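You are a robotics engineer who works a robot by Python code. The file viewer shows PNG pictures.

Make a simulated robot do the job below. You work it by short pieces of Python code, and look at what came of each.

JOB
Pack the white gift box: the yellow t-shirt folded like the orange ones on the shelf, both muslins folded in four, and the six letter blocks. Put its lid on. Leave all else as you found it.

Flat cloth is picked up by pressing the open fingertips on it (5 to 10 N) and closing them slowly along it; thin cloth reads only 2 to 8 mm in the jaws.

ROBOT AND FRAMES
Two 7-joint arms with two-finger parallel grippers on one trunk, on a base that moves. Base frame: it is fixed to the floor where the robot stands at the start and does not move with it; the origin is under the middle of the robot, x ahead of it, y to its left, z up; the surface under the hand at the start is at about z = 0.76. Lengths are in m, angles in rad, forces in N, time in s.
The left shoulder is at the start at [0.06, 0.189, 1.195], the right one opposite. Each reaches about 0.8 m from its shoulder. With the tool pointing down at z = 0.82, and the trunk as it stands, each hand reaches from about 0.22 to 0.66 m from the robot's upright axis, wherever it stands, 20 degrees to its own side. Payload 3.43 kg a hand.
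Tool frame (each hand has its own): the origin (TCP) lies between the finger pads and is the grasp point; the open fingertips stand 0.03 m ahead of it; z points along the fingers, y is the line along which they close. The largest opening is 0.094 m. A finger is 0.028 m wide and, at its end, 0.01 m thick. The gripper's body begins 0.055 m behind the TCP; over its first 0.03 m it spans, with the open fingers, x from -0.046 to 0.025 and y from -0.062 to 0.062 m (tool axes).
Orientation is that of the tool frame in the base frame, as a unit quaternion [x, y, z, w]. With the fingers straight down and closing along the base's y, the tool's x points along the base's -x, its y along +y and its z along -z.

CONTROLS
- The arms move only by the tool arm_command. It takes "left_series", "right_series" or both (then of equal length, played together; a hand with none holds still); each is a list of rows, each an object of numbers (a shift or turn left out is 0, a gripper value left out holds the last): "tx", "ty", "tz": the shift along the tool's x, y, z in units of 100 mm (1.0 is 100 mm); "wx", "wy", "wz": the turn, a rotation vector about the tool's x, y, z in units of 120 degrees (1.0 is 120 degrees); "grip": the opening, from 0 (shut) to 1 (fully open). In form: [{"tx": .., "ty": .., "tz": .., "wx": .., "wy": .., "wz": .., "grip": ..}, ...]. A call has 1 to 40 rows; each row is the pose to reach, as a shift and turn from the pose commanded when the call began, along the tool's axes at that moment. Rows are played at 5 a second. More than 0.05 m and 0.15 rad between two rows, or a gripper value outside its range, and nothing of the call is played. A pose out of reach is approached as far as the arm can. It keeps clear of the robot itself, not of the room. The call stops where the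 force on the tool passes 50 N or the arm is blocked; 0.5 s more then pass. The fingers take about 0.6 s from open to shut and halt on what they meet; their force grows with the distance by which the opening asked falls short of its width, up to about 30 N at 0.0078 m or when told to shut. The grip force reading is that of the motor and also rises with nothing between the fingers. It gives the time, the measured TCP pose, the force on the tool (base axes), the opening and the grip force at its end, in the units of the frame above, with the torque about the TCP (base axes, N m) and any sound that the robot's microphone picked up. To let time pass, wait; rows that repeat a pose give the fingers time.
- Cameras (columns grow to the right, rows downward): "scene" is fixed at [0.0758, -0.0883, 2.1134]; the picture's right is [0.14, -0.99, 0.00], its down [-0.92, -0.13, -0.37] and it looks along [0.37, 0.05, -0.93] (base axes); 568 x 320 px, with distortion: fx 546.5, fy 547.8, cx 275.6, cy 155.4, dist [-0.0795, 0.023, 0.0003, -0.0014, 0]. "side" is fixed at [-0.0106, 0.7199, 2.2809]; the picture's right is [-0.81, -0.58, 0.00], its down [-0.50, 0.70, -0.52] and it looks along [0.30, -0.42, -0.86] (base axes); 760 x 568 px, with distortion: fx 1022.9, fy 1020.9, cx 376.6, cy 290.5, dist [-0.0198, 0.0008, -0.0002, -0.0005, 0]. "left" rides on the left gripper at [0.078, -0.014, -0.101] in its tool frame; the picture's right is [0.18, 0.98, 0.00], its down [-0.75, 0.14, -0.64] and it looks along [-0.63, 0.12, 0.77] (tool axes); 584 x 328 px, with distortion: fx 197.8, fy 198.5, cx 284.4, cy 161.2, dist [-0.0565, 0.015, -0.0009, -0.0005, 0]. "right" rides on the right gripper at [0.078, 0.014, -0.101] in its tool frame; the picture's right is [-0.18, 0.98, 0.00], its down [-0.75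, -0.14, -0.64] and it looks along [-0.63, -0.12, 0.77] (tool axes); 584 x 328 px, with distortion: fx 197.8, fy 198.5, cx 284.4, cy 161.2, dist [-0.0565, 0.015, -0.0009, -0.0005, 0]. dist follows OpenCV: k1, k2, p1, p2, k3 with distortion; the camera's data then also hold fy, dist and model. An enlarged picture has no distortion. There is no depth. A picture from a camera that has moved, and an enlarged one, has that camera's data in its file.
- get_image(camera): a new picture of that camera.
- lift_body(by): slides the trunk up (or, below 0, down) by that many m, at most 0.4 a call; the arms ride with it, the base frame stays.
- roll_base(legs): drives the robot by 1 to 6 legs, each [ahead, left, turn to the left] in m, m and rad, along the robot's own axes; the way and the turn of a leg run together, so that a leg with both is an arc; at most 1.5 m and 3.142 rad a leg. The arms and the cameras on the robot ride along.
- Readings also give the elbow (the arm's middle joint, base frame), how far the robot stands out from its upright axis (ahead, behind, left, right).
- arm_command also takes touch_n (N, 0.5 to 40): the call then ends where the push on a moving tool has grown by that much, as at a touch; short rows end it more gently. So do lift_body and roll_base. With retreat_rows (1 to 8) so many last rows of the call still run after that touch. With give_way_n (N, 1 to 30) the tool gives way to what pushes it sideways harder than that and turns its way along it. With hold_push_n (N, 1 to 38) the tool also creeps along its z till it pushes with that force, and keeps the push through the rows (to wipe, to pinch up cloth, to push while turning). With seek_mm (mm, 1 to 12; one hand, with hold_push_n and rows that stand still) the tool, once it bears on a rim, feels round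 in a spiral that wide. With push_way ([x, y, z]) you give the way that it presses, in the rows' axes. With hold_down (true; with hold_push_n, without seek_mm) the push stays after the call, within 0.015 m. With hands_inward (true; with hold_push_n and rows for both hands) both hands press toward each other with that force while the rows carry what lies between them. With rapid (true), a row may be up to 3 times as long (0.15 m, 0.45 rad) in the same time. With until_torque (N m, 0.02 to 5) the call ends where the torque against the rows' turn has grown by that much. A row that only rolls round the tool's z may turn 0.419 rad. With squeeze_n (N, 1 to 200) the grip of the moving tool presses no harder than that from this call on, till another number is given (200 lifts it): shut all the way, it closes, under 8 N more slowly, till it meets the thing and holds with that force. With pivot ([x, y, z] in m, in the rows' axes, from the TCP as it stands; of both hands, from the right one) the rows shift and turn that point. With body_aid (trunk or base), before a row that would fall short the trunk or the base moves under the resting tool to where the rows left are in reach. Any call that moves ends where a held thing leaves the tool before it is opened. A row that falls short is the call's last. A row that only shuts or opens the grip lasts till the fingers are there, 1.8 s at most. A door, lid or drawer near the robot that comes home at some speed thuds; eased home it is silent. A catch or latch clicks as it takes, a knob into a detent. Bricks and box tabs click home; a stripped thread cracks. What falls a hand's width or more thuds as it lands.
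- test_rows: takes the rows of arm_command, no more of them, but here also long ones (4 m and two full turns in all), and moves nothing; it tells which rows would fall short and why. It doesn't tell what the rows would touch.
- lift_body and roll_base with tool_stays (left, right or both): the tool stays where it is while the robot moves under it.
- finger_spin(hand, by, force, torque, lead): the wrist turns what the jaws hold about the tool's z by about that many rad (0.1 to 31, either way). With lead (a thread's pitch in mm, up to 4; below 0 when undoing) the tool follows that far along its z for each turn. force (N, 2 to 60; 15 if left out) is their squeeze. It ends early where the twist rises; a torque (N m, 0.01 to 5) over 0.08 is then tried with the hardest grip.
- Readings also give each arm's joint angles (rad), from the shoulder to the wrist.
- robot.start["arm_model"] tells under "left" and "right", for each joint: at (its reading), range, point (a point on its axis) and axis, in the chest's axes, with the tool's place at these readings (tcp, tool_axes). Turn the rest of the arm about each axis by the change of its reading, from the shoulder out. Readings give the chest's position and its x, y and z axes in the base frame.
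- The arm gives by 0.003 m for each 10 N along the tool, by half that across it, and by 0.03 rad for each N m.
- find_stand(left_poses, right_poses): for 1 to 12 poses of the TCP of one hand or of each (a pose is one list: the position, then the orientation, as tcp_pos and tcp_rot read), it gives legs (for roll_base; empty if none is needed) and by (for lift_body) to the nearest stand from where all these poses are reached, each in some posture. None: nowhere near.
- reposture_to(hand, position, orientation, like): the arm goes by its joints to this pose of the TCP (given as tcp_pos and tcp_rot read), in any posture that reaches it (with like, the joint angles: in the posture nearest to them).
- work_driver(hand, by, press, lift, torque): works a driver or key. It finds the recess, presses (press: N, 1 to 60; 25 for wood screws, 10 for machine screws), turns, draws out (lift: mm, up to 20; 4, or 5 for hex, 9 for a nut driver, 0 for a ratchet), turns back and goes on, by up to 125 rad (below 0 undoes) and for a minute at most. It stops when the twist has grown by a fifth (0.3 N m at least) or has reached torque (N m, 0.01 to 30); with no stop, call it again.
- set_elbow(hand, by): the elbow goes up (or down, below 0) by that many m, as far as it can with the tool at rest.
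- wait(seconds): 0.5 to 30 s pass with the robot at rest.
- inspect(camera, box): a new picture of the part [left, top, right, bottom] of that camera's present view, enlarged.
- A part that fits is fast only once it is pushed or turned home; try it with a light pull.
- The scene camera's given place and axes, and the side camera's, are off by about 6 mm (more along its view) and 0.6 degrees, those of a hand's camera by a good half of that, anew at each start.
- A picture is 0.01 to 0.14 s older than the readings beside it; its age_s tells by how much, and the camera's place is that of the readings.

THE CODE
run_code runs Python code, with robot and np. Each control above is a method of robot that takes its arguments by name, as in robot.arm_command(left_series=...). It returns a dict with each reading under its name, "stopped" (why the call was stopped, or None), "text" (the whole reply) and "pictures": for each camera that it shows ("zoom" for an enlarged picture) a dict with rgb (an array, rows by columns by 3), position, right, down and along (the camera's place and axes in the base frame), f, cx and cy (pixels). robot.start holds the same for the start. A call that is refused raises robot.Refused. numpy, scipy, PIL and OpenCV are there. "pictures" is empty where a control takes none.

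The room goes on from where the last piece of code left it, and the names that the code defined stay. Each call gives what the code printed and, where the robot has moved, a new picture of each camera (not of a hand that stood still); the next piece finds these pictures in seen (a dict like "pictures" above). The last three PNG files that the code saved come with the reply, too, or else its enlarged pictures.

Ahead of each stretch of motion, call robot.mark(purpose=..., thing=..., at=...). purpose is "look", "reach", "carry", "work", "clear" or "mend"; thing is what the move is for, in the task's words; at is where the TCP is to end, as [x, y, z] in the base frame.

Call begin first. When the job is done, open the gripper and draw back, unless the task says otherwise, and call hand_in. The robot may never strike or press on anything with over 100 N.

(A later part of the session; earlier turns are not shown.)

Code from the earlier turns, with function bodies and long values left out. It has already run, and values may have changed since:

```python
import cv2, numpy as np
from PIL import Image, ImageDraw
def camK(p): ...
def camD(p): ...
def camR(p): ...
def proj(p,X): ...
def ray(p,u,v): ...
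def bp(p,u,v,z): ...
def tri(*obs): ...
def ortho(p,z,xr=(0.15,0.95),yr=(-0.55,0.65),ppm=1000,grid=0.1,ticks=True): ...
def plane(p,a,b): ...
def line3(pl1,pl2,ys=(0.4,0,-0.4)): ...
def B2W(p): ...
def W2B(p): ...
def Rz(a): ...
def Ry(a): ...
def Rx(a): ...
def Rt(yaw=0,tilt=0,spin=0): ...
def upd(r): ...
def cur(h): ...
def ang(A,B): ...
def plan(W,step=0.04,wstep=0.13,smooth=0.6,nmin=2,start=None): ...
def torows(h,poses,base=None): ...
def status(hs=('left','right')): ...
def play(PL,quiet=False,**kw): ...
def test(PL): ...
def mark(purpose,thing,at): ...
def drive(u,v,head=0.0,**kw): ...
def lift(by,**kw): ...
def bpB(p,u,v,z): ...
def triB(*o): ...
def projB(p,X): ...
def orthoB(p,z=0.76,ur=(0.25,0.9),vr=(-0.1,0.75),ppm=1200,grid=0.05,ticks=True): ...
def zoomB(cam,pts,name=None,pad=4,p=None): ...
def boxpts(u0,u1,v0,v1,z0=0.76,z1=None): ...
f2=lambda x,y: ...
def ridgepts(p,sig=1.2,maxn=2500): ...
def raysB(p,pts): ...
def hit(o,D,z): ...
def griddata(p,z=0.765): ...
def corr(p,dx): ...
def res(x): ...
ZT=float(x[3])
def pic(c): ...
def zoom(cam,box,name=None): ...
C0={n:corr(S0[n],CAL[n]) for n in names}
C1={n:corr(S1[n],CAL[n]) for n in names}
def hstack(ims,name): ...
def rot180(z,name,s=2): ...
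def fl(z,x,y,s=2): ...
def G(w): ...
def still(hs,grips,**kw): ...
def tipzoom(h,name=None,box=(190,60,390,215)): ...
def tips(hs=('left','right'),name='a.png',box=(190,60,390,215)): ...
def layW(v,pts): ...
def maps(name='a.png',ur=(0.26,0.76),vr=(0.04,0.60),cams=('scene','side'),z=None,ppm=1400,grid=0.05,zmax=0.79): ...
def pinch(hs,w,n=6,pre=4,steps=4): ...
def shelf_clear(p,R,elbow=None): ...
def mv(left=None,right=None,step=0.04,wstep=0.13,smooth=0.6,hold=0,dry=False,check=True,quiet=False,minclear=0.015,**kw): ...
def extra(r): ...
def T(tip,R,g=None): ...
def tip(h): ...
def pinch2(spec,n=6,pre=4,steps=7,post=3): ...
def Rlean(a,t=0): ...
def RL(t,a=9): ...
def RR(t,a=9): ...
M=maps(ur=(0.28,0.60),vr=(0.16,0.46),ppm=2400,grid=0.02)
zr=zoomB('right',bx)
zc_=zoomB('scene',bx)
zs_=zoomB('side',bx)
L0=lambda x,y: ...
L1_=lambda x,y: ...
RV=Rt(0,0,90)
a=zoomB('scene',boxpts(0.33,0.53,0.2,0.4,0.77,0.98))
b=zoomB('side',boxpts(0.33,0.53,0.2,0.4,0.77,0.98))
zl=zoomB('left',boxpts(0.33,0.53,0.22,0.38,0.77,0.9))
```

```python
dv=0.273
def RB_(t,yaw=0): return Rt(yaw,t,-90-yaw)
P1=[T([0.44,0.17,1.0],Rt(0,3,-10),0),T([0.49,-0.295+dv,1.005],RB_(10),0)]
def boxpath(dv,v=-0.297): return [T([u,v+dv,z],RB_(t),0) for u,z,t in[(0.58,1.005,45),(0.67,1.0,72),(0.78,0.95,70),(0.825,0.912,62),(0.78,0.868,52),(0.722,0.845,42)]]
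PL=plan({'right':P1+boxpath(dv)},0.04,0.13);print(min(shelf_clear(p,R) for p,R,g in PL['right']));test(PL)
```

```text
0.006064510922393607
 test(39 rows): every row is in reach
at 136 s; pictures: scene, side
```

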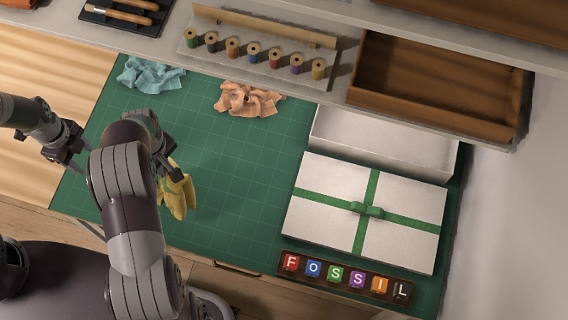

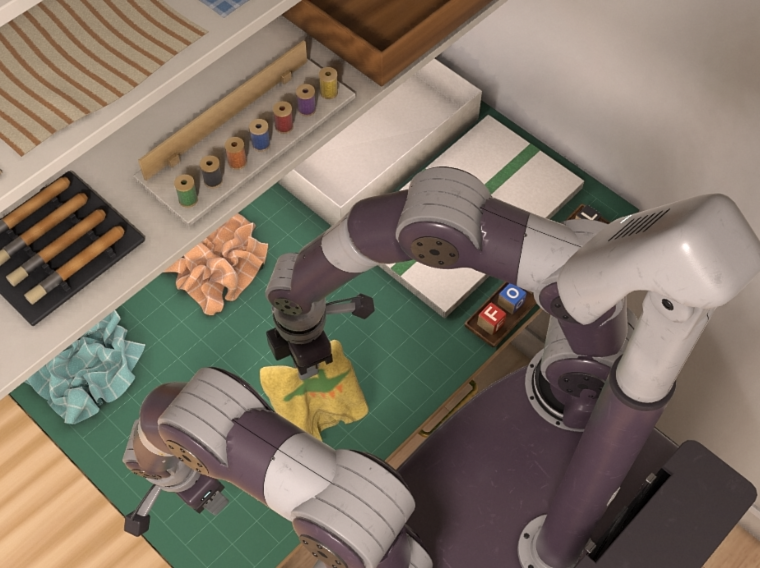

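```python
mv(right=P1,step=0.035,wstep=0.13,quiet=True)
drive(0.045,0.02)
mv(right=[T([0.55,-0.297,1.005],RB_(42),0),T([0.61,-0.297,1.0],RB_(76),0)],step=0.03,wstep=0.11)
a=zoomB('scene',boxpts(0.5,0.7,-0.4,-0.2,0.8,1.0));b=zoomB('side',boxpts(0.5,0.7,-0.4,-0.2,0.8,1.0))
hstack([Image.fromarray(a['rgb']),Image.fromarray(b['rgb'])],'a.png')
```

```text
shelf gap {'right': np.float64(0.074)}
 test(23 rows): every row is in reach
 base [0.0409 0.0172 0.    ] -0.31 None
 shelf gap {'right': np.float64(0.068)}
 test(12 rows): every row is in reach
 right: p [ 0.5805 -0.2955  1.0078] z [ 0.97  0.   -0.24] y [ 0.24 -0.    0.97] w 0.006 gf 4.4 F [-0.6  0.3 -0.2] elb [ 0.253 -0.24   1.293] q [0.405, 0.073, 1.616, 1.045, 2.646, 0.96, -1.372]
 t 148.1 chest [0.044 0.015 1.187] stopped None
at 150 s; pictures: scene, right, left, side, a.png
```

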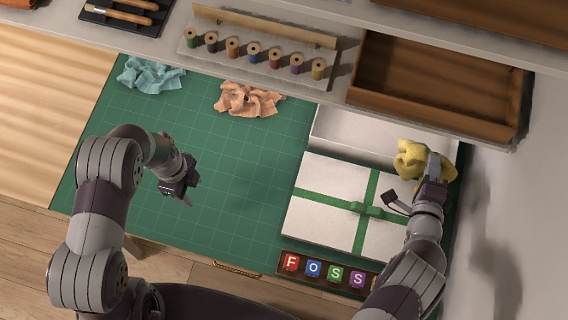

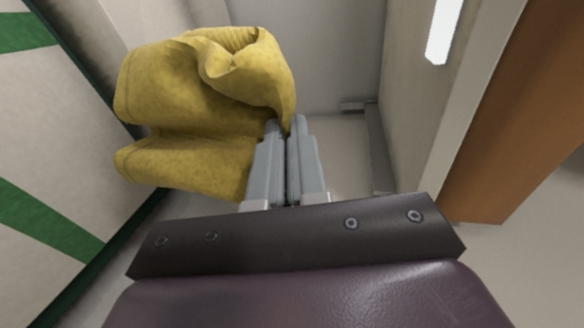

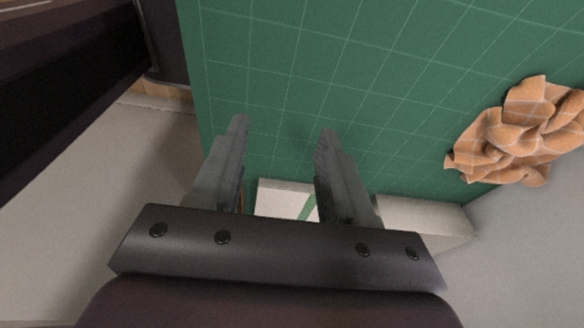

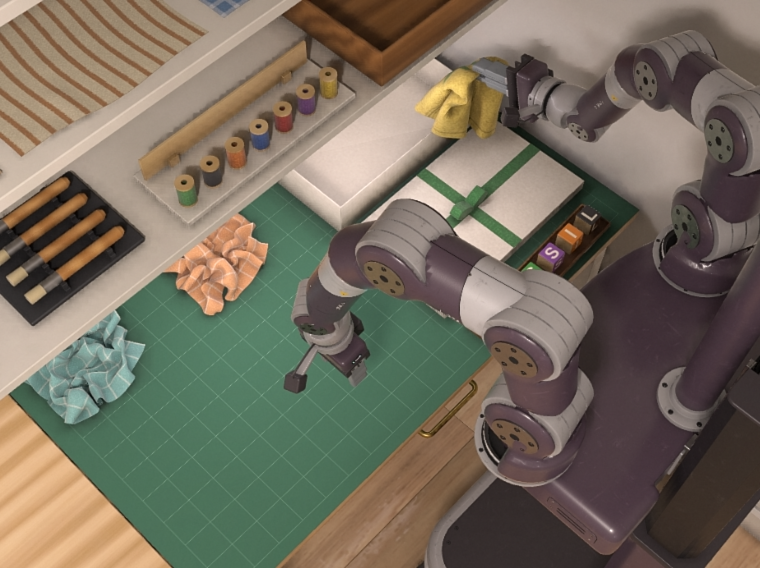

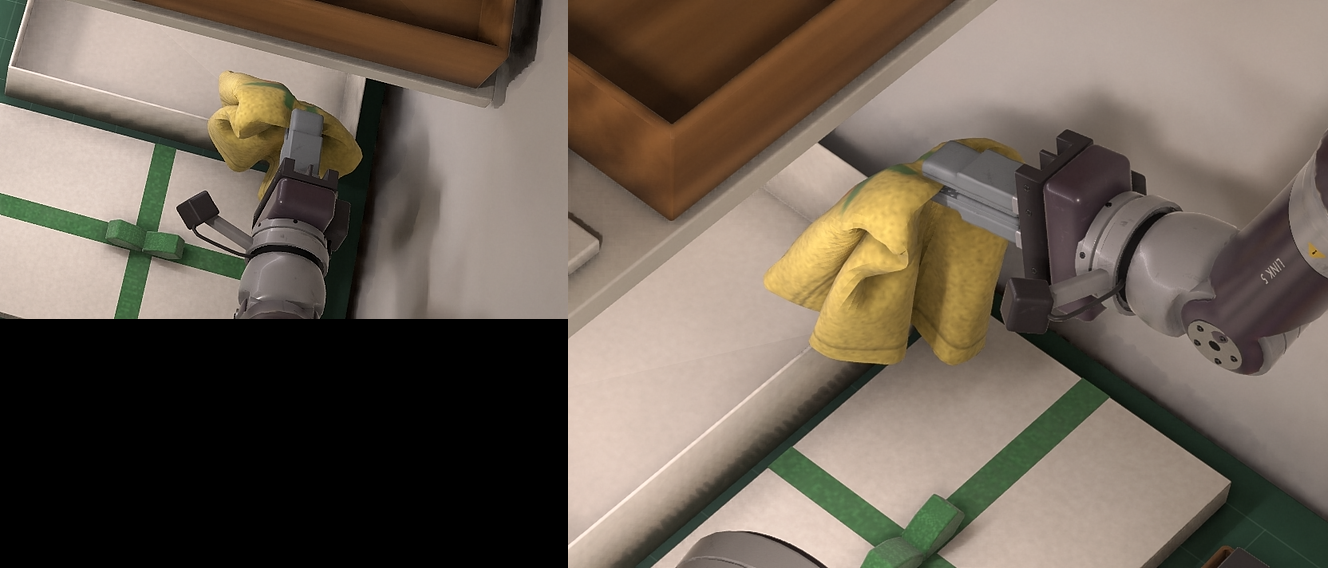

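```python
q=pic('right')
print('hem left corner',triB((b,810-568,348),(q,131,127)),triB((b,810-568,348),(q,114,108)))
print('hem left 2',triB((b,905-568,362),(q,131,127)))
print('pleat',triB((b,952-568,364),(q,113,157)))
print('collar',triB((b,764-568,284),(a,220,73)))
print('fold corner L',triB((b,903-568,251),(a,240,135),(q,229,68)))
for zz in(1.097,1.085): print('lamp',[bpB(q,*x,zz).round(3) for x in[(424,57),(445,64),(437,0),(463,0)]])
print('bracket',[bpB(q,*x,1.09).round(3) for x in[(378,100),(392,190)]])
zz=zoom('right',[330,0,520,200]);rot180(zz,'a.png')
zz=zoom('right',[90,10,330,215]);Image.fromarray(np.rot90(zz['rgb'],1)).resize((654,1168)).save('b.png')
```

```text
hem left corner (array([ 0.7214, -0.3403,  0.6818]), [0.0178, 0.0178]) (array([ 0.6709, -0.2824,  0.7685]), [0.0216, 0.0216])
hem left 2 (array([ 0.6102, -0.2867,  0.8307]), [0.0013, 0.0013])
pleat (array([ 0.5743, -0.2941,  0.8474]), [0.0027, 0.0027])
collar (array([ 0.6836, -0.2236,  0.9009]), [0.0014, 0.0014])
fold corner L (array([ 0.5892, -0.2443,  0.9818]), [0.0034, 0.0021, 0.0025])
lamp [array([ 0.657, -0.268,  1.097]), array([ 0.619, -0.262,  1.097]), array([ 0.656, -0.235,  1.097]), array([ 0.62 , -0.233,  1.097])]
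lamp [array([ 0.618, -0.257,  1.085]), array([ 0.588, -0.252,  1.085]), array([ 0.617, -0.231,  1.085]), array([ 0.589, -0.23 ,  1.085])]
bracket [array([ 0.809, -0.368,  1.09 ]), array([ 0.64 , -0.392,  1.09 ])]
at 150 s; pictures: a.png, b.png
```

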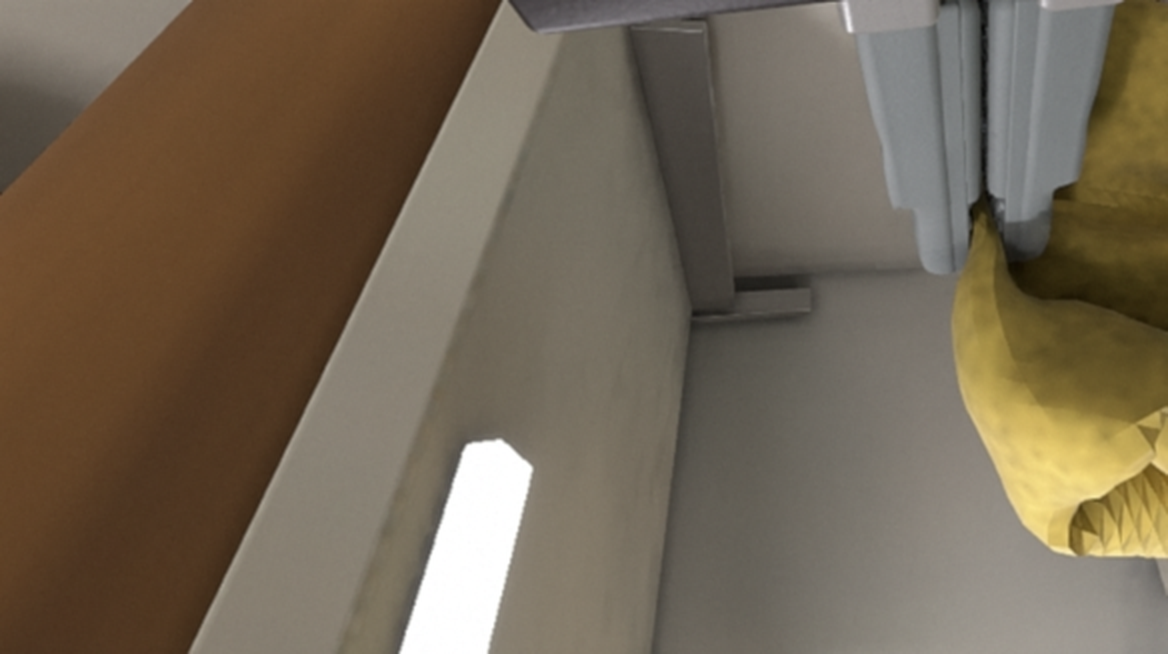

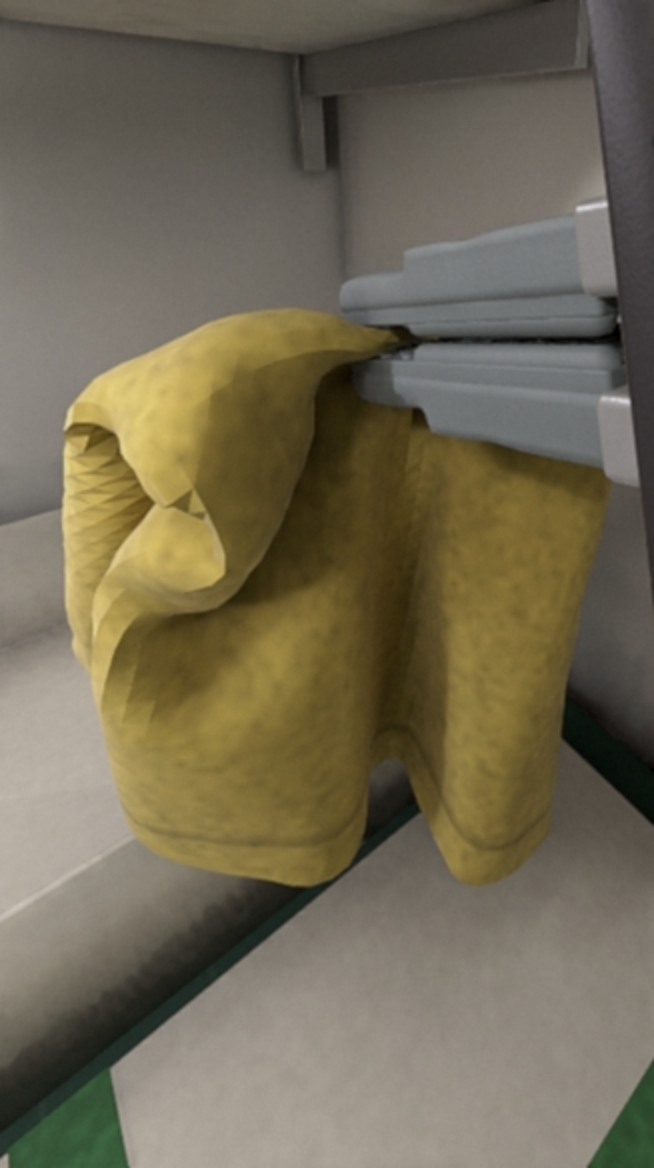

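```python
def shelf_clear(p,R,elbow=None):
    pts=[(p+R@np.array([x,y,z]),0.0) for x in(-0.046,0.025) for y in(-0.062,0.062) for z in(-0.055,-0.085,-0.112)]
    pts+=[(p+R@np.array([0.078,0,-0.101]),0.03),(p-0.14*R[:,2],0.04),(p-0.175*R[:,2],0.037),(p-0.205*R[:,2],0.037),(p+0.02*R[:,2],0.015)]
    if elbow is not None: pts+=[((p-0.205*R[:,2])*(1-t)+elbow*t,0.033+0.02*t) for t in np.linspace(0,1,12)]
    best=9
    for q,r in pts:
        for u0,u1,z0,z1,v0 in((0.618,2,1.097,1.20,-9),(0.618,2,1.385,1.50,-9),(0.63,0.67,1.086,1.1,-0.275)):
            d=np.array([max(u0-q[0],q[0]-u1,0),max(z0-q[2],q[2]-z1,0),max(v0-q[1],0)]);best=min(best,np.linalg.norm(d)-r)
        best=min(best,q[1]+0.41-r)
    return float(best)
mv(right=[T([u,-0.293,z],RB_(t),0) for u,z,t in[(0.70,0.99,79),(0.78,0.962,75),(0.842,0.932,66)]],step=0.022)
def sideview(name='b.png',box=(40,0,340,230)):
    zz=zoom('right',box);im=Image.fromarray(np.rot90(zz['rgb'],1));im.resize((im.width*2,im.height*2),Image.LANCZOS).save(name);return zz
zz=sideview()
```

```text
shelf gap {'right': 0.02}
 test(13 rows): every row is in reach
 right: p [ 0.815  -0.2933  0.9445] z [ 0.91  0.   -0.4 ] y [ 0.4  -0.    0.91] w 0.006 gf 3.9 F [-0.7  0.3  0.2] elb [ 0.395 -0.241  1.165] q [0.218, 1.292, 0.485, 0.442, 2.389, 0.305, -0.932]
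 t 153.0 chest [0.045 0.015 1.187] stopped None
at 154 s; pictures: scene, right, side, b.png
```

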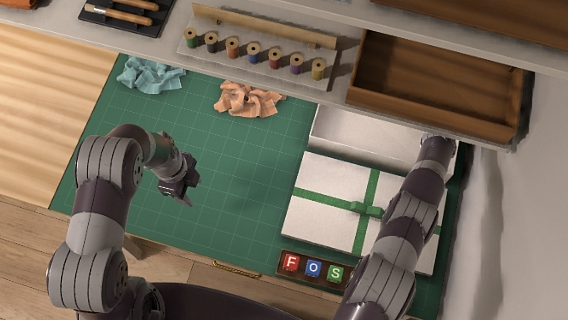

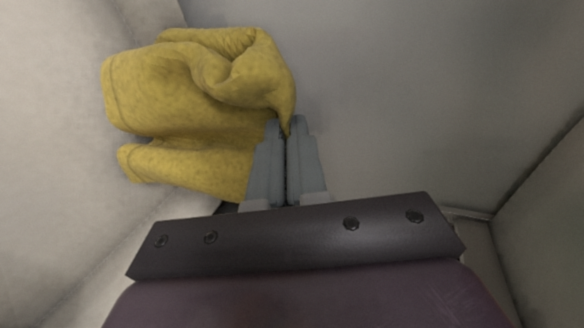

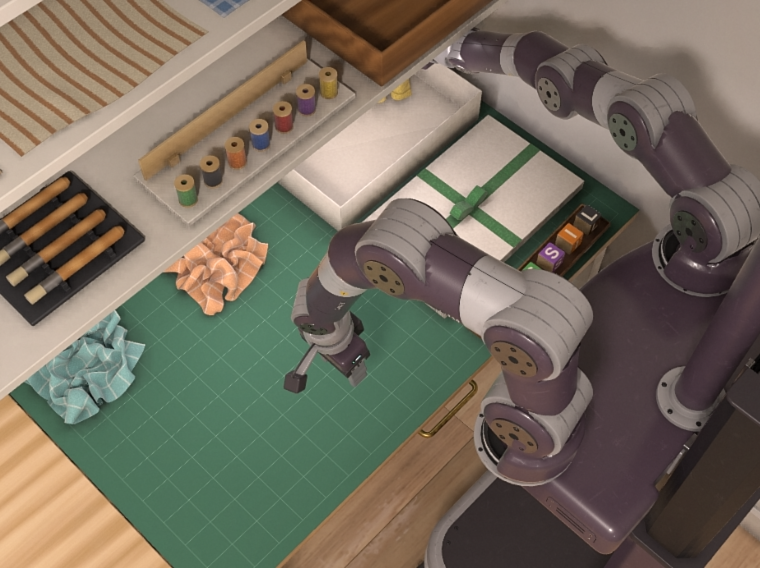

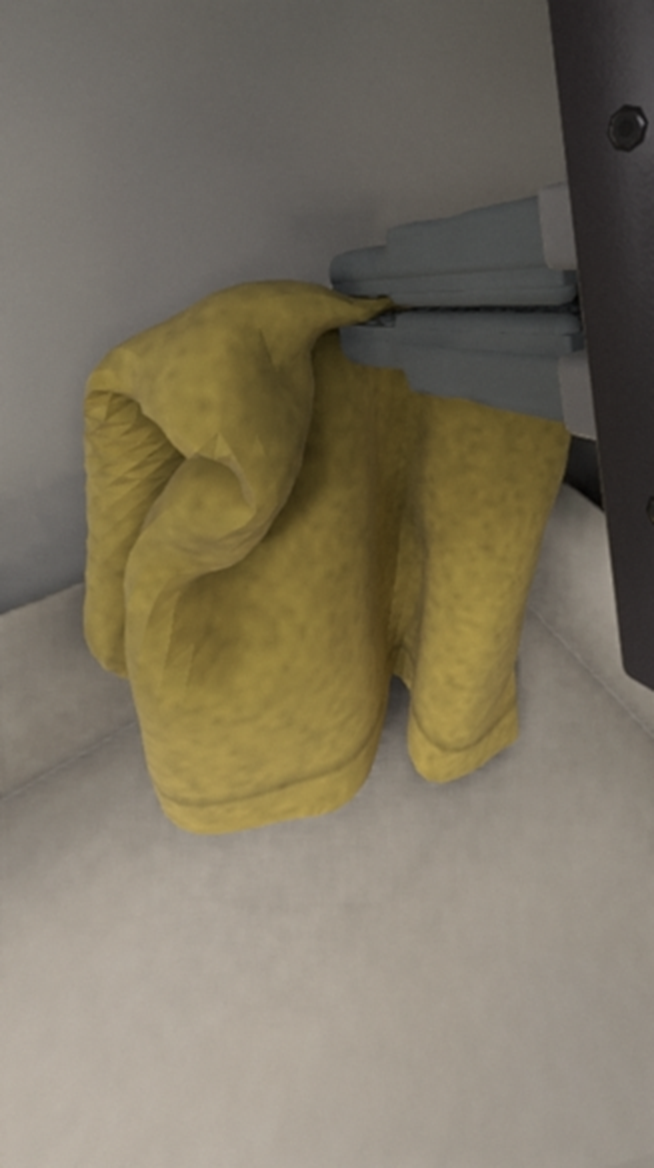

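```python
mv(right=[T([u,-0.293,z],RB_(t),0) for u,z,t in[(0.83,0.91,63),(0.785,0.882,57),(0.74,0.858,50),(0.712,0.848,45)]],step=0.012)
zz=sideview()
b=zoomB('side',boxpts(0.64,0.88,-0.39,-0.15,0.77,0.86),'a.png')
```

```text
shelf gap {'right': 0.027}
 test(14 rows): every row is in reach
 right: p [ 0.6902 -0.2933  0.869 ] z [ 0.71 -0.01 -0.71] y [0.71 0.   0.71] w 0.0055 gf 3.4 F [-0.6  0.3  0.2] elb [ 0.366 -0.244  1.218] q [0.251, 0.916, 0.86, 0.757, 2.335, 0.237, -0.963]
 t 157.0 chest [0.045 0.015 1.187] stopped None
at 157 s; pictures: scene, right, side, b.png, a.png
```

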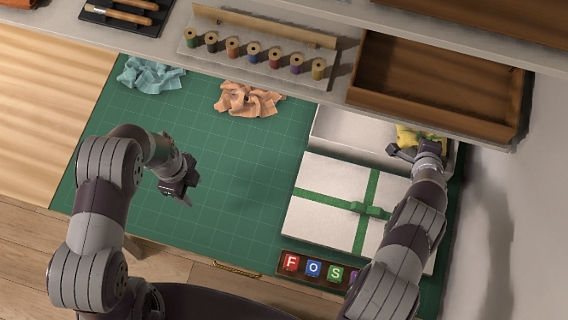

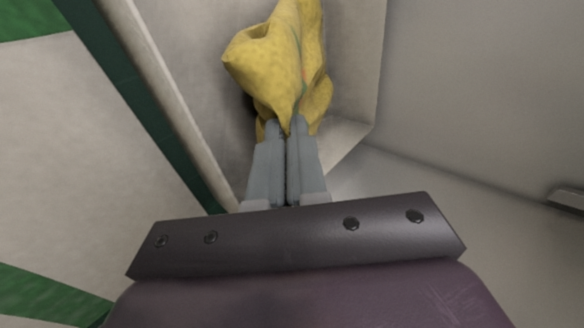

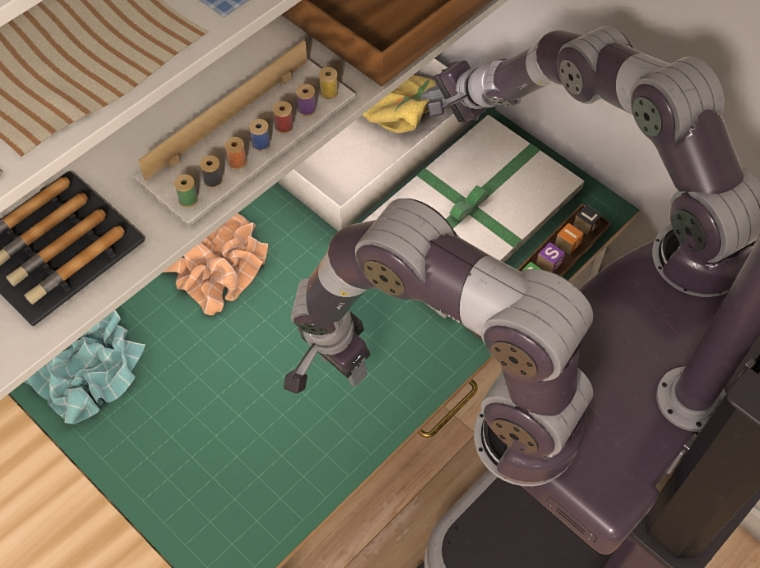

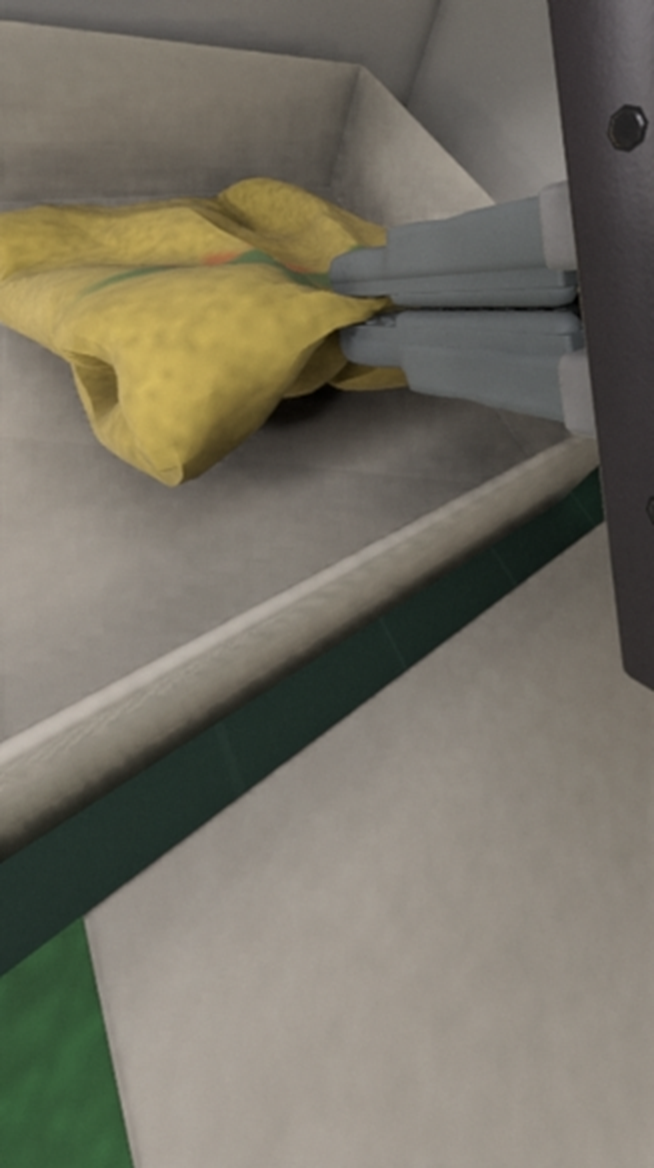

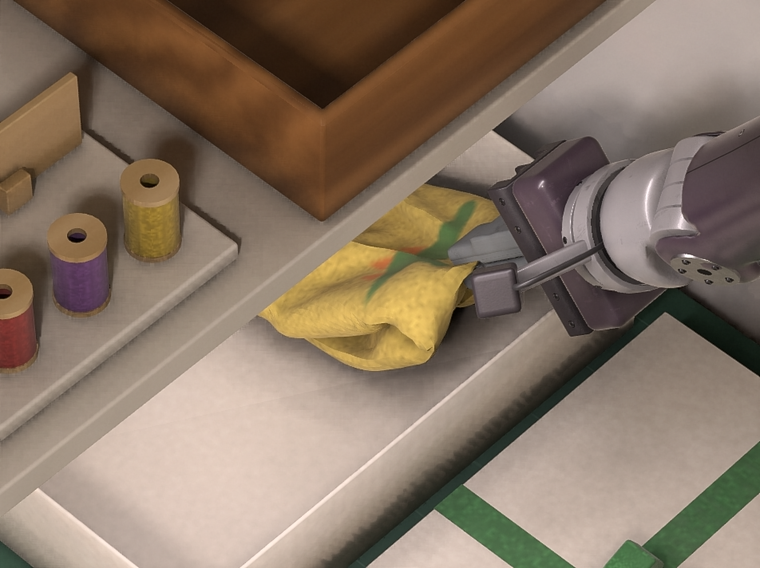

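```python
W1=[T([0.693,-0.295,0.856],RB_(43),0),T([0.705,-0.296,0.842],RB_(37),0)]
W2=[T([0.708,-0.296,0.846],RB_(37),G(0.022)),T([0.675,-0.296,0.885],RB_(40),G(0.025)),T([0.63,-0.27,0.92],Rt(0,40,-60),G(0.04))]
mv(right=W1+W2,dry=True,step=0.012)
mv(right=W1,step=0.008,smooth=0,quiet=True)
mark('clear','folded yellow t-shirt',W2[-1][0])
mv(right=W2,step=0.02,smooth=0)
zz=zoomB('right',boxpts(0.66,0.88,-0.38,-0.18,0.77,0.81));rot180(zz,'b.png')
b=zoomB('side',boxpts(0.64,0.88,-0.39,-0.15,0.77,0.86),'a.png')
```

```text
shelf gap {'right': 0.028}
 test(15 rows): every row is in reach
 shelf gap {'right': 0.05}
 test(6 rows): every row is in reach
 shelf gap {'right': 0.028}
 test(9 rows): every row is in reach
 right: p [ 0.6108 -0.2703  0.943 ] z [ 0.64 -0.   -0.77] y [0.67 0.5  0.56] w 0.0413 gf 0.1 F [-0.3  0.3  0.2] elb [ 0.306 -0.227  1.308] q [0.244, 0.328, 1.218, 1.014, 2.133, 0.188, -1.283]
 t 161.6 chest [0.044 0.015 1.188] stopped None
at 162 s; pictures: scene, right, side, b.png, a.png
```

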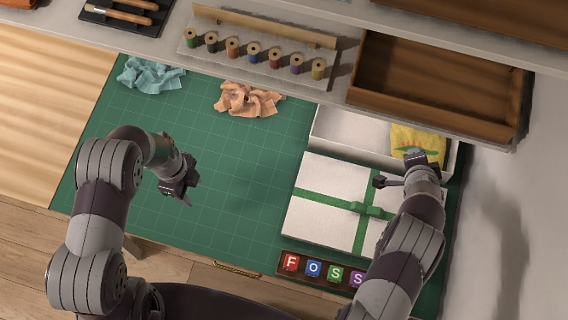

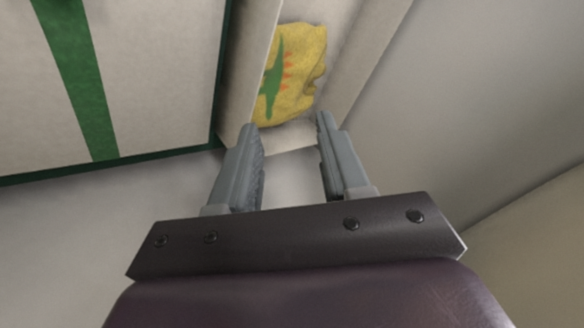

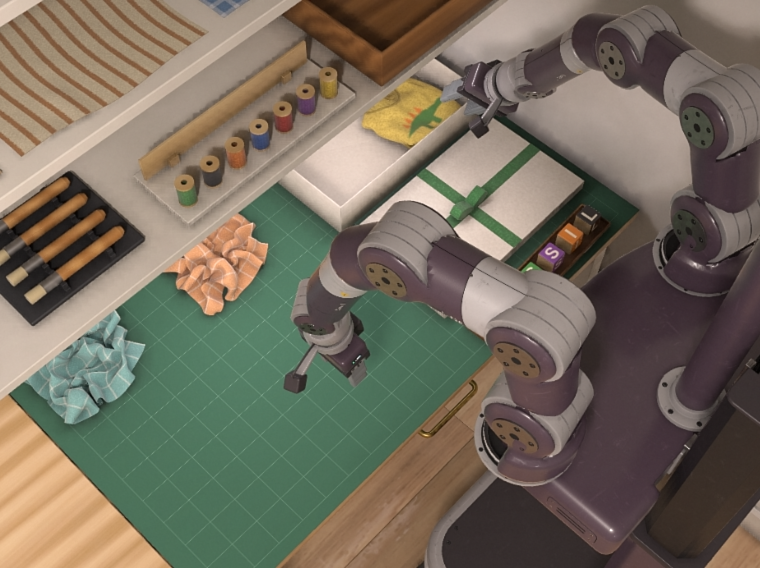

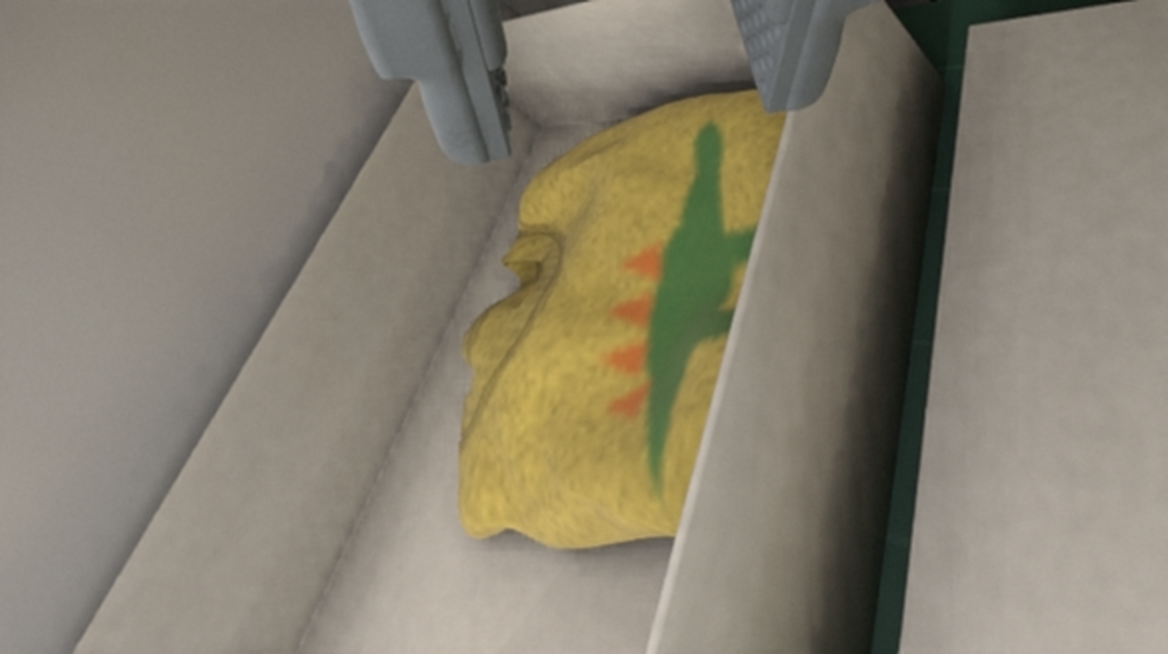

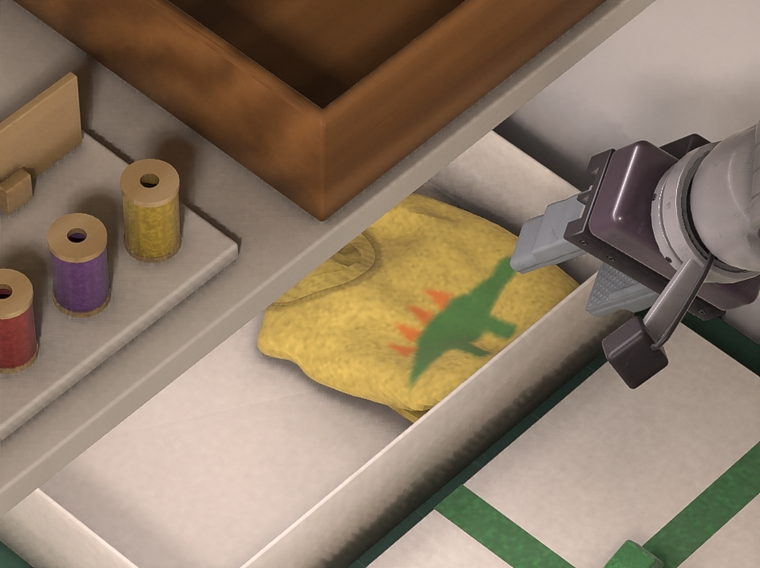

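```python
c_=zoomB('scene',boxpts(0.64,0.88,-0.39,-0.15,0.77,0.86))
print('head',triB((b,510,258),fl(zz,710,122)))
print('tail',triB((b,411,388),fl(zz,658,497)))
print('spike',triB((b,393,345),fl(zz,608,410)),triB((b,428,290),fl(zz,622,263)))
print('left far corner',triB((b,260,345),fl(zz,475,538)))
print('collar front',triB((b,375,255),fl(zz,562,245)))
hstack([orthoB(q,0.79,(0.64,0.90),(-0.40,-0.16),2100,0.02) for q in(c_,b,zz)],'a.png')
```

```text
head (array([ 0.7262, -0.3485,  0.798 ]), [0.0008, 0.0008])
tail (array([ 0.6949, -0.2269,  0.8065]), [0.0009, 0.0009])
spike (array([ 0.7268, -0.2457,  0.8023]), [0.0011, 0.0011]) (array([ 0.7405, -0.2906,  0.8037]), [0.0005, 0.0005])
left far corner (array([ 0.7968, -0.2061,  0.7759]), [0.003, 0.003])
collar front (array([ 0.7925, -0.3018,  0.7881]), [0.0016, 0.0016])
at 162 s; pictures: a.png
```

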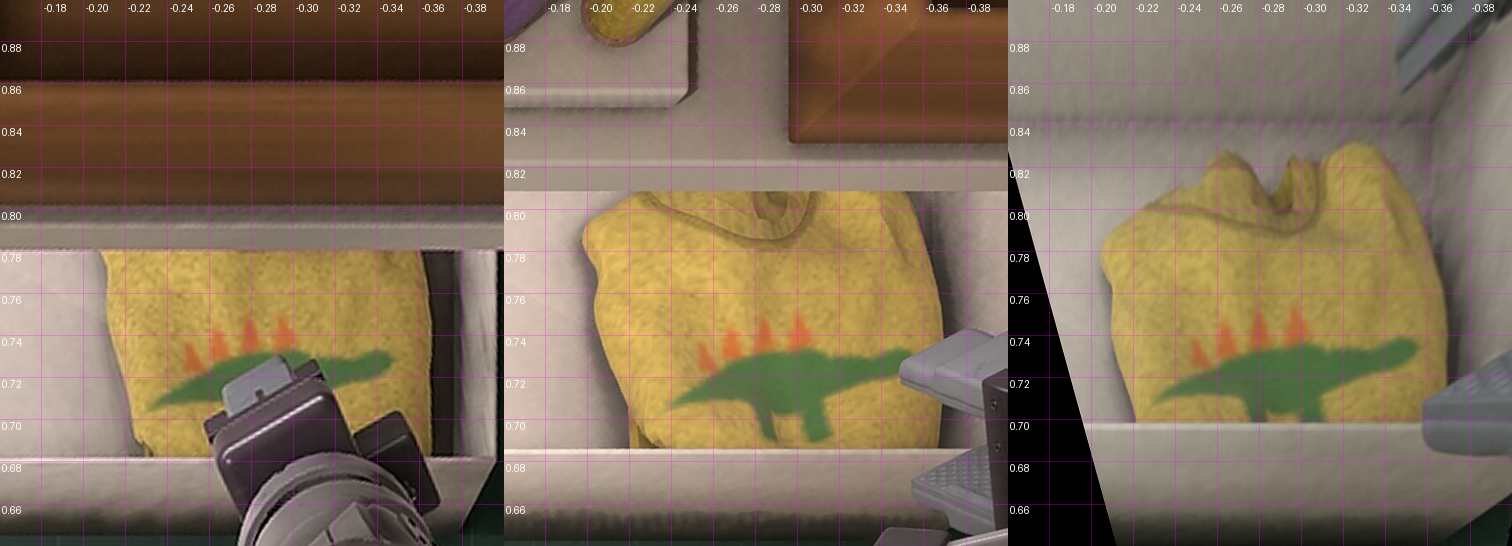

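```python
def fromortho(q,u,v,z=ZT+0.004): 
    x=projB(q,[u,v,z])[0];return (q,x[0],x[1])
print('head on mat',triB(fromortho(M['scene'],0.440,0.364),fl(zr,635,123)))
print('tail on mat',triB(fromortho(M['side'],0.452,0.231),fl(zr,731,378)))
print('foot on mat',triB(fromortho(M['side'],0.475,0.273),fl(zr,793,245)))
print('spike on mat',triB(fromortho(M['side'],0.410,0.282),fl(zr,525,270)))
b2=zoomB('side',boxpts(0.68,0.82,-0.30,-0.19,0.77,0.81),'a.png')
z2_=zoomB('right',boxpts(0.69,0.85,-0.33,-0.19,0.77,0.80));rot180(z2_,'b.png')
```

```text
head on mat (array([0.4325, 0.3548, 0.7969]), [0.0, 0.0])
tail on mat (array([0.4402, 0.2405, 0.7989]), [0.0005, 0.0005])
foot on mat (array([0.4622, 0.2824, 0.8012]), [0.0003, 0.0003])
spike on mat (array([0.3992, 0.2904, 0.7987]), [0.0005, 0.0005])
at 162 s; pictures: a.png, b.png
```

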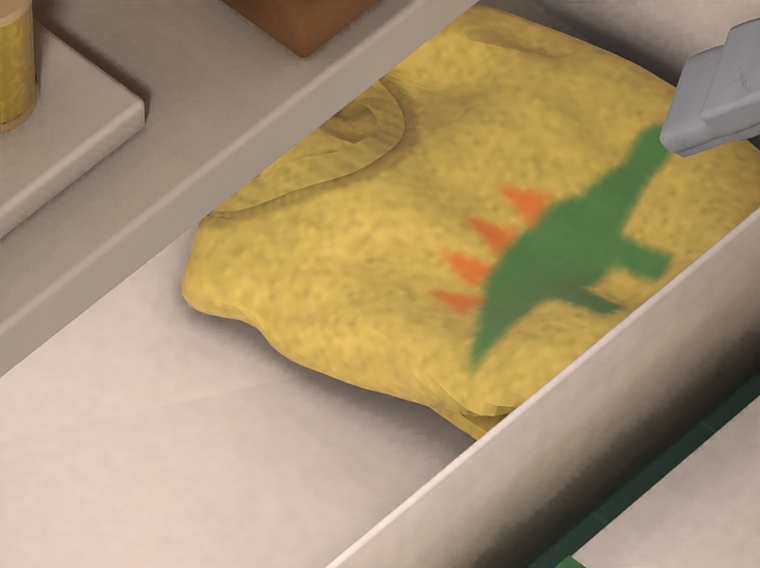

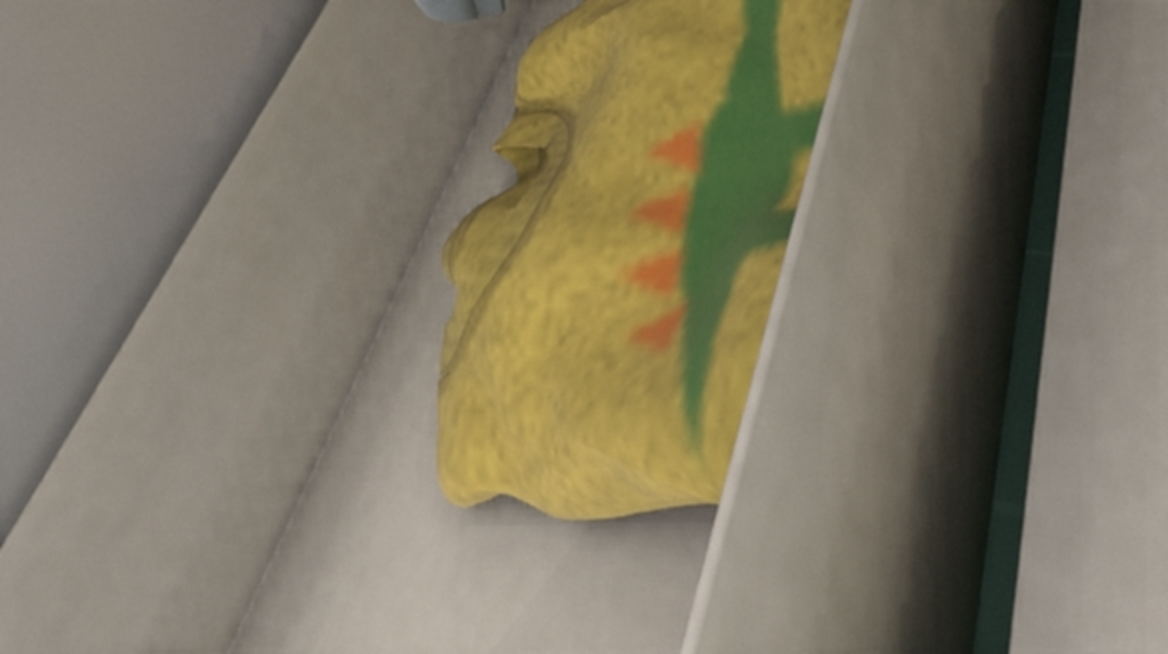

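```python
zp=zoom('left',[435,65,584,195]);rot180(zp,'a.png')
sp=zoomB('side',boxpts(0.68,0.86,0.08,0.30,0.765,0.80));st=zoomB('side',boxpts(0.68,0.86,0.37,0.59,0.765,0.80))
hstack([Image.fromarray(sp['rgb']),Image.fromarray(st['rgb'])],'b.png')
cp=zoomB('scene',boxpts(0.68,0.84,0.08,0.30,0.765,0.80));ct=zoomB('scene',boxpts(0.68,0.84,0.37,0.59,0.765,0.80))
hstack([Image.fromarray(q['rgb']).resize((795,447),Image.LANCZOS) for q in(cp,ct)],'c.png')
```

```text
at 162 s; pictures: a.png, b.png, c.png
```

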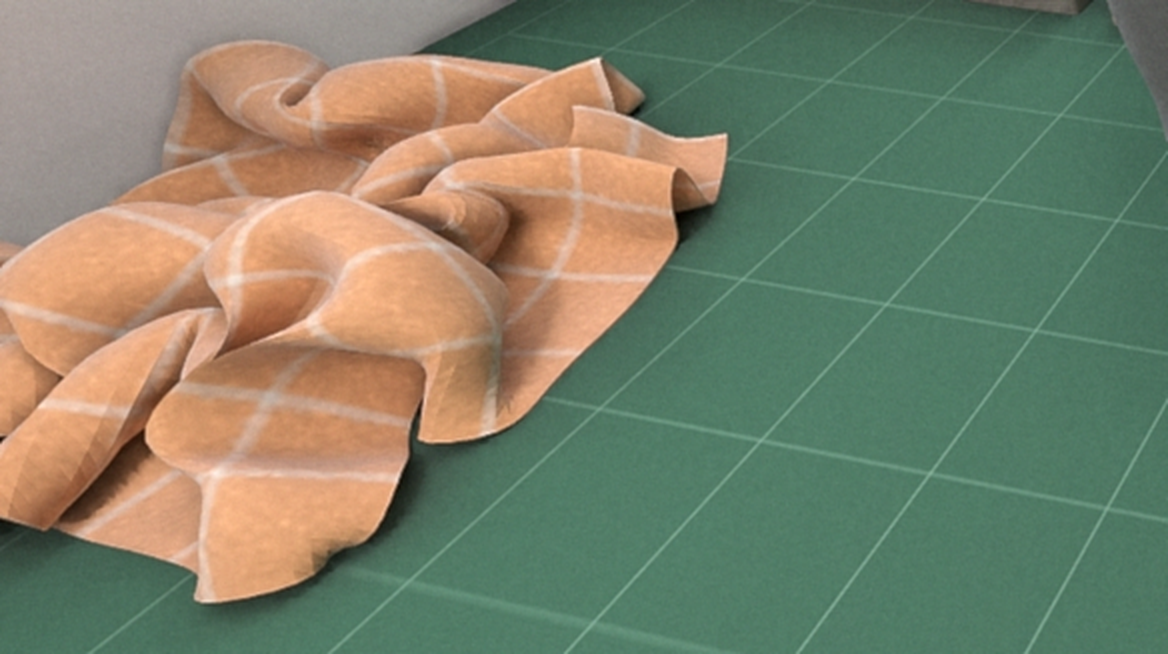

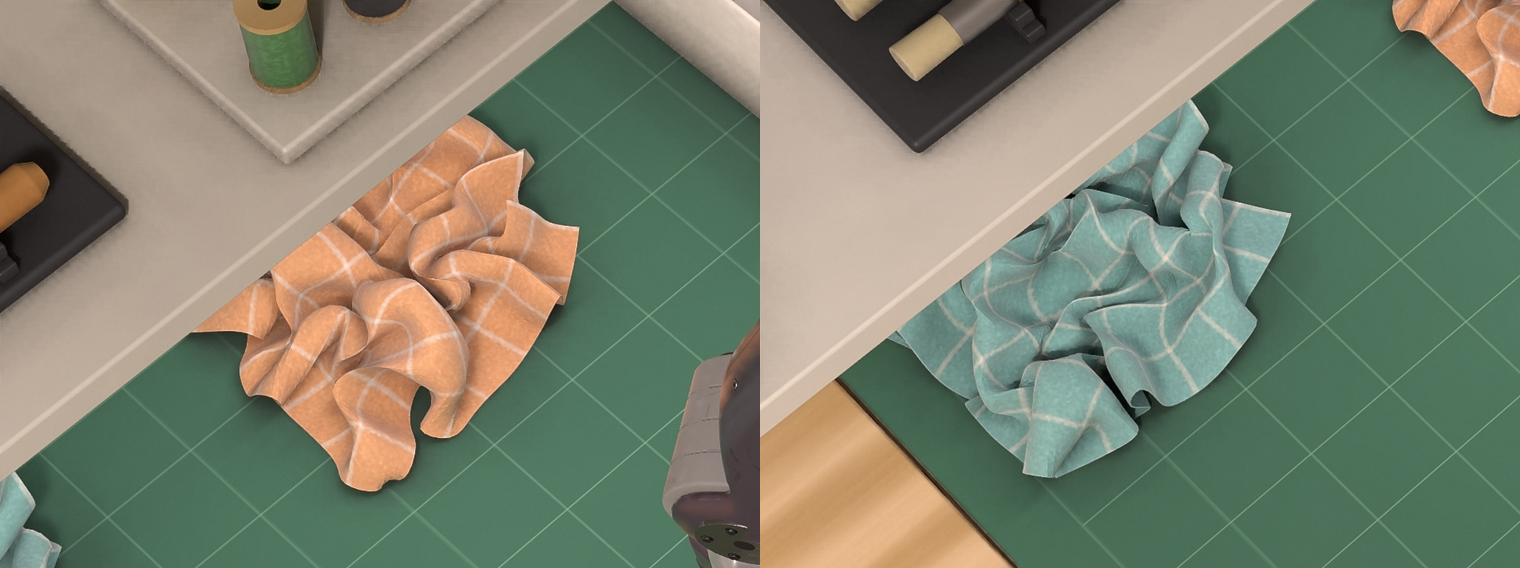

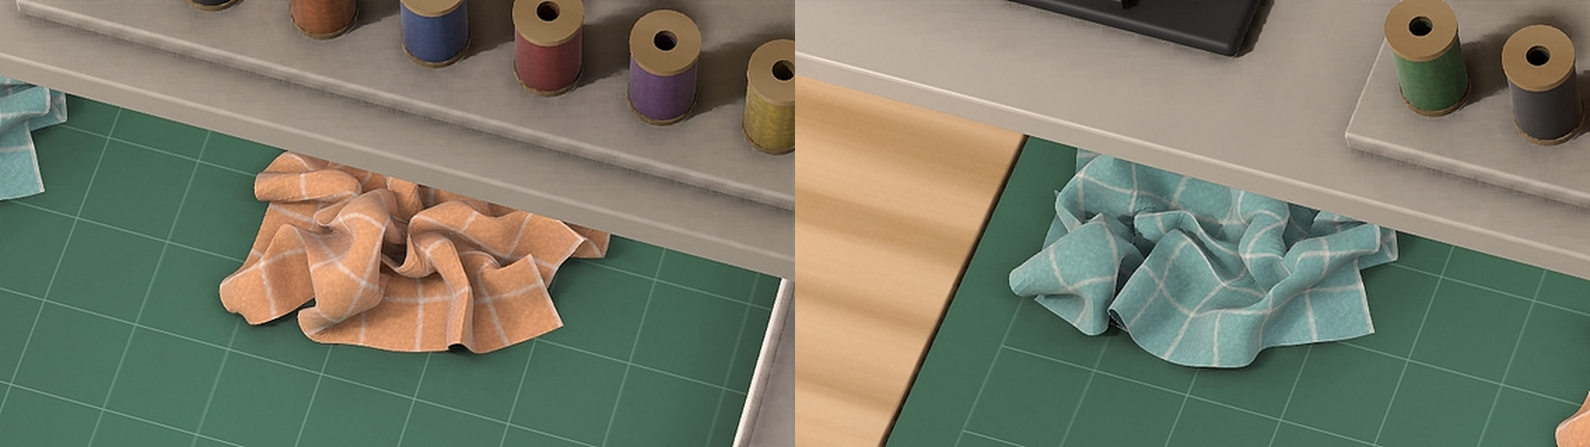

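```python
s=568/795
print('R corner',triB((sp,578,227),(cp,563*s,326*s),fl(zp,727,134)))
print('L lobe stripe end',triB((sp,343,484),fl(zp,197,602)),triB((cp,221*s,290*s),fl(zp,197,602)))
print('L lobe dent',triB((sp,385,481),(cp,236*s,313*s),fl(zp,335,553)))
print('L lobe right',triB((cp,250*s,324*s),fl(zp,372,538)))
print('stripes',[bpB(*fl(zp,*x),0.767).round(3) for x in[(575,353),(650,278)]])
print('far-left corner',bpB(sp,192,332,0.77))
orthoB(sp,0.772,(0.66,0.84),(0.08,0.30),4500,0.02).save('a.png')
mark('reach','peach muslin corners',[0.70,0.19,0.80])
mv(right=[T([0.54,-0.22,0.90],Rt(0,22,-30),G(0.04)),T([0.52,-0.10,0.87],Rt(0,15,0),G(0.04))],
   left=[T([0.47,0.18,0.88],Rt(0,8,-45),G(0.05)),T([0.52,0.13,0.87],Rt(0,15,0),G(0.05))])
drive(0.03,0.19);status()
```

```text
R corner (array([0.7351, 0.1001, 0.7671]), [0.0011, 0.0023, 0.0028])
L lobe stripe end (array([0.7005, 0.2779, 0.7799]), [0.0006, 0.0006]) (array([0.7014, 0.2742, 0.7772]), [0.0035, 0.0035])
L lobe dent (array([0.6912, 0.2612, 0.7736]), [0.001, 0.001, 0.0009])
L lobe right (array([0.6893, 0.254 , 0.7711]), [0.0023, 0.0023])
stripes [array([0.701, 0.197, 0.767]), array([0.705, 0.168, 0.767])]
far-left corner [0.82030459 0.27022737 0.77      ]
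 shelf gap {'left': 0.111, 'right': 0.03}
 test(14 rows): every row is in reach
 left: p [0.5127 0.1303 0.8988] z [ 0.25 -0.   -0.97] y [-0.  1. -0.] w 0.0504 gf 0.2 F [-0.1  0.4  0.4] elb [0.318 0.16  1.33 ] q [-0.197, 0.365, 1.035, 1.316, -0.295, 0.18, 0.487]
 right: p [ 0.5122 -0.0998  0.8996] z [ 0.26  0.   -0.97] y [-0.  1.  0.] w 0.0413 gf 0.1 F [-0.5  0.   0. ] elb [ 0.357 -0.122  1.351] q [-0.211, 0.716, 0.375, 1.794, 1.574, -0.051, -1.377]
 t 165.0 chest [0.044 0.015 1.188] stopped None
 base [0.0312 0.19   0.    ] -0.19 None
 left: p [0.5003 0.3057 0.899 ] z [ 0.25 -0.   -0.97] y [-0.  1. -0.] w 0.0504 gf 0.1 F [-0.2  0.5  0.3] elb [0.306 0.333 1.331] q [-0.197, 0.363, 1.033, 1.319, -0.293, 0.178, 0.483]
 right: p [0.5015 0.0759 0.9001] z [ 0.26  0.   -0.97] y [-0.01  1.    0.  ] w 0.0413 gf 0.0 F [-0.4  0.2  0.1] elb [0.346 0.053 1.352] q [-0.211, 0.714, 0.375, 1.794, 1.574, -0.051, -1.377]
 t 166.9 chest [0.033 0.188 1.188] stopped None
at 167 s; pictures: scene, right, left, side, a.png
```

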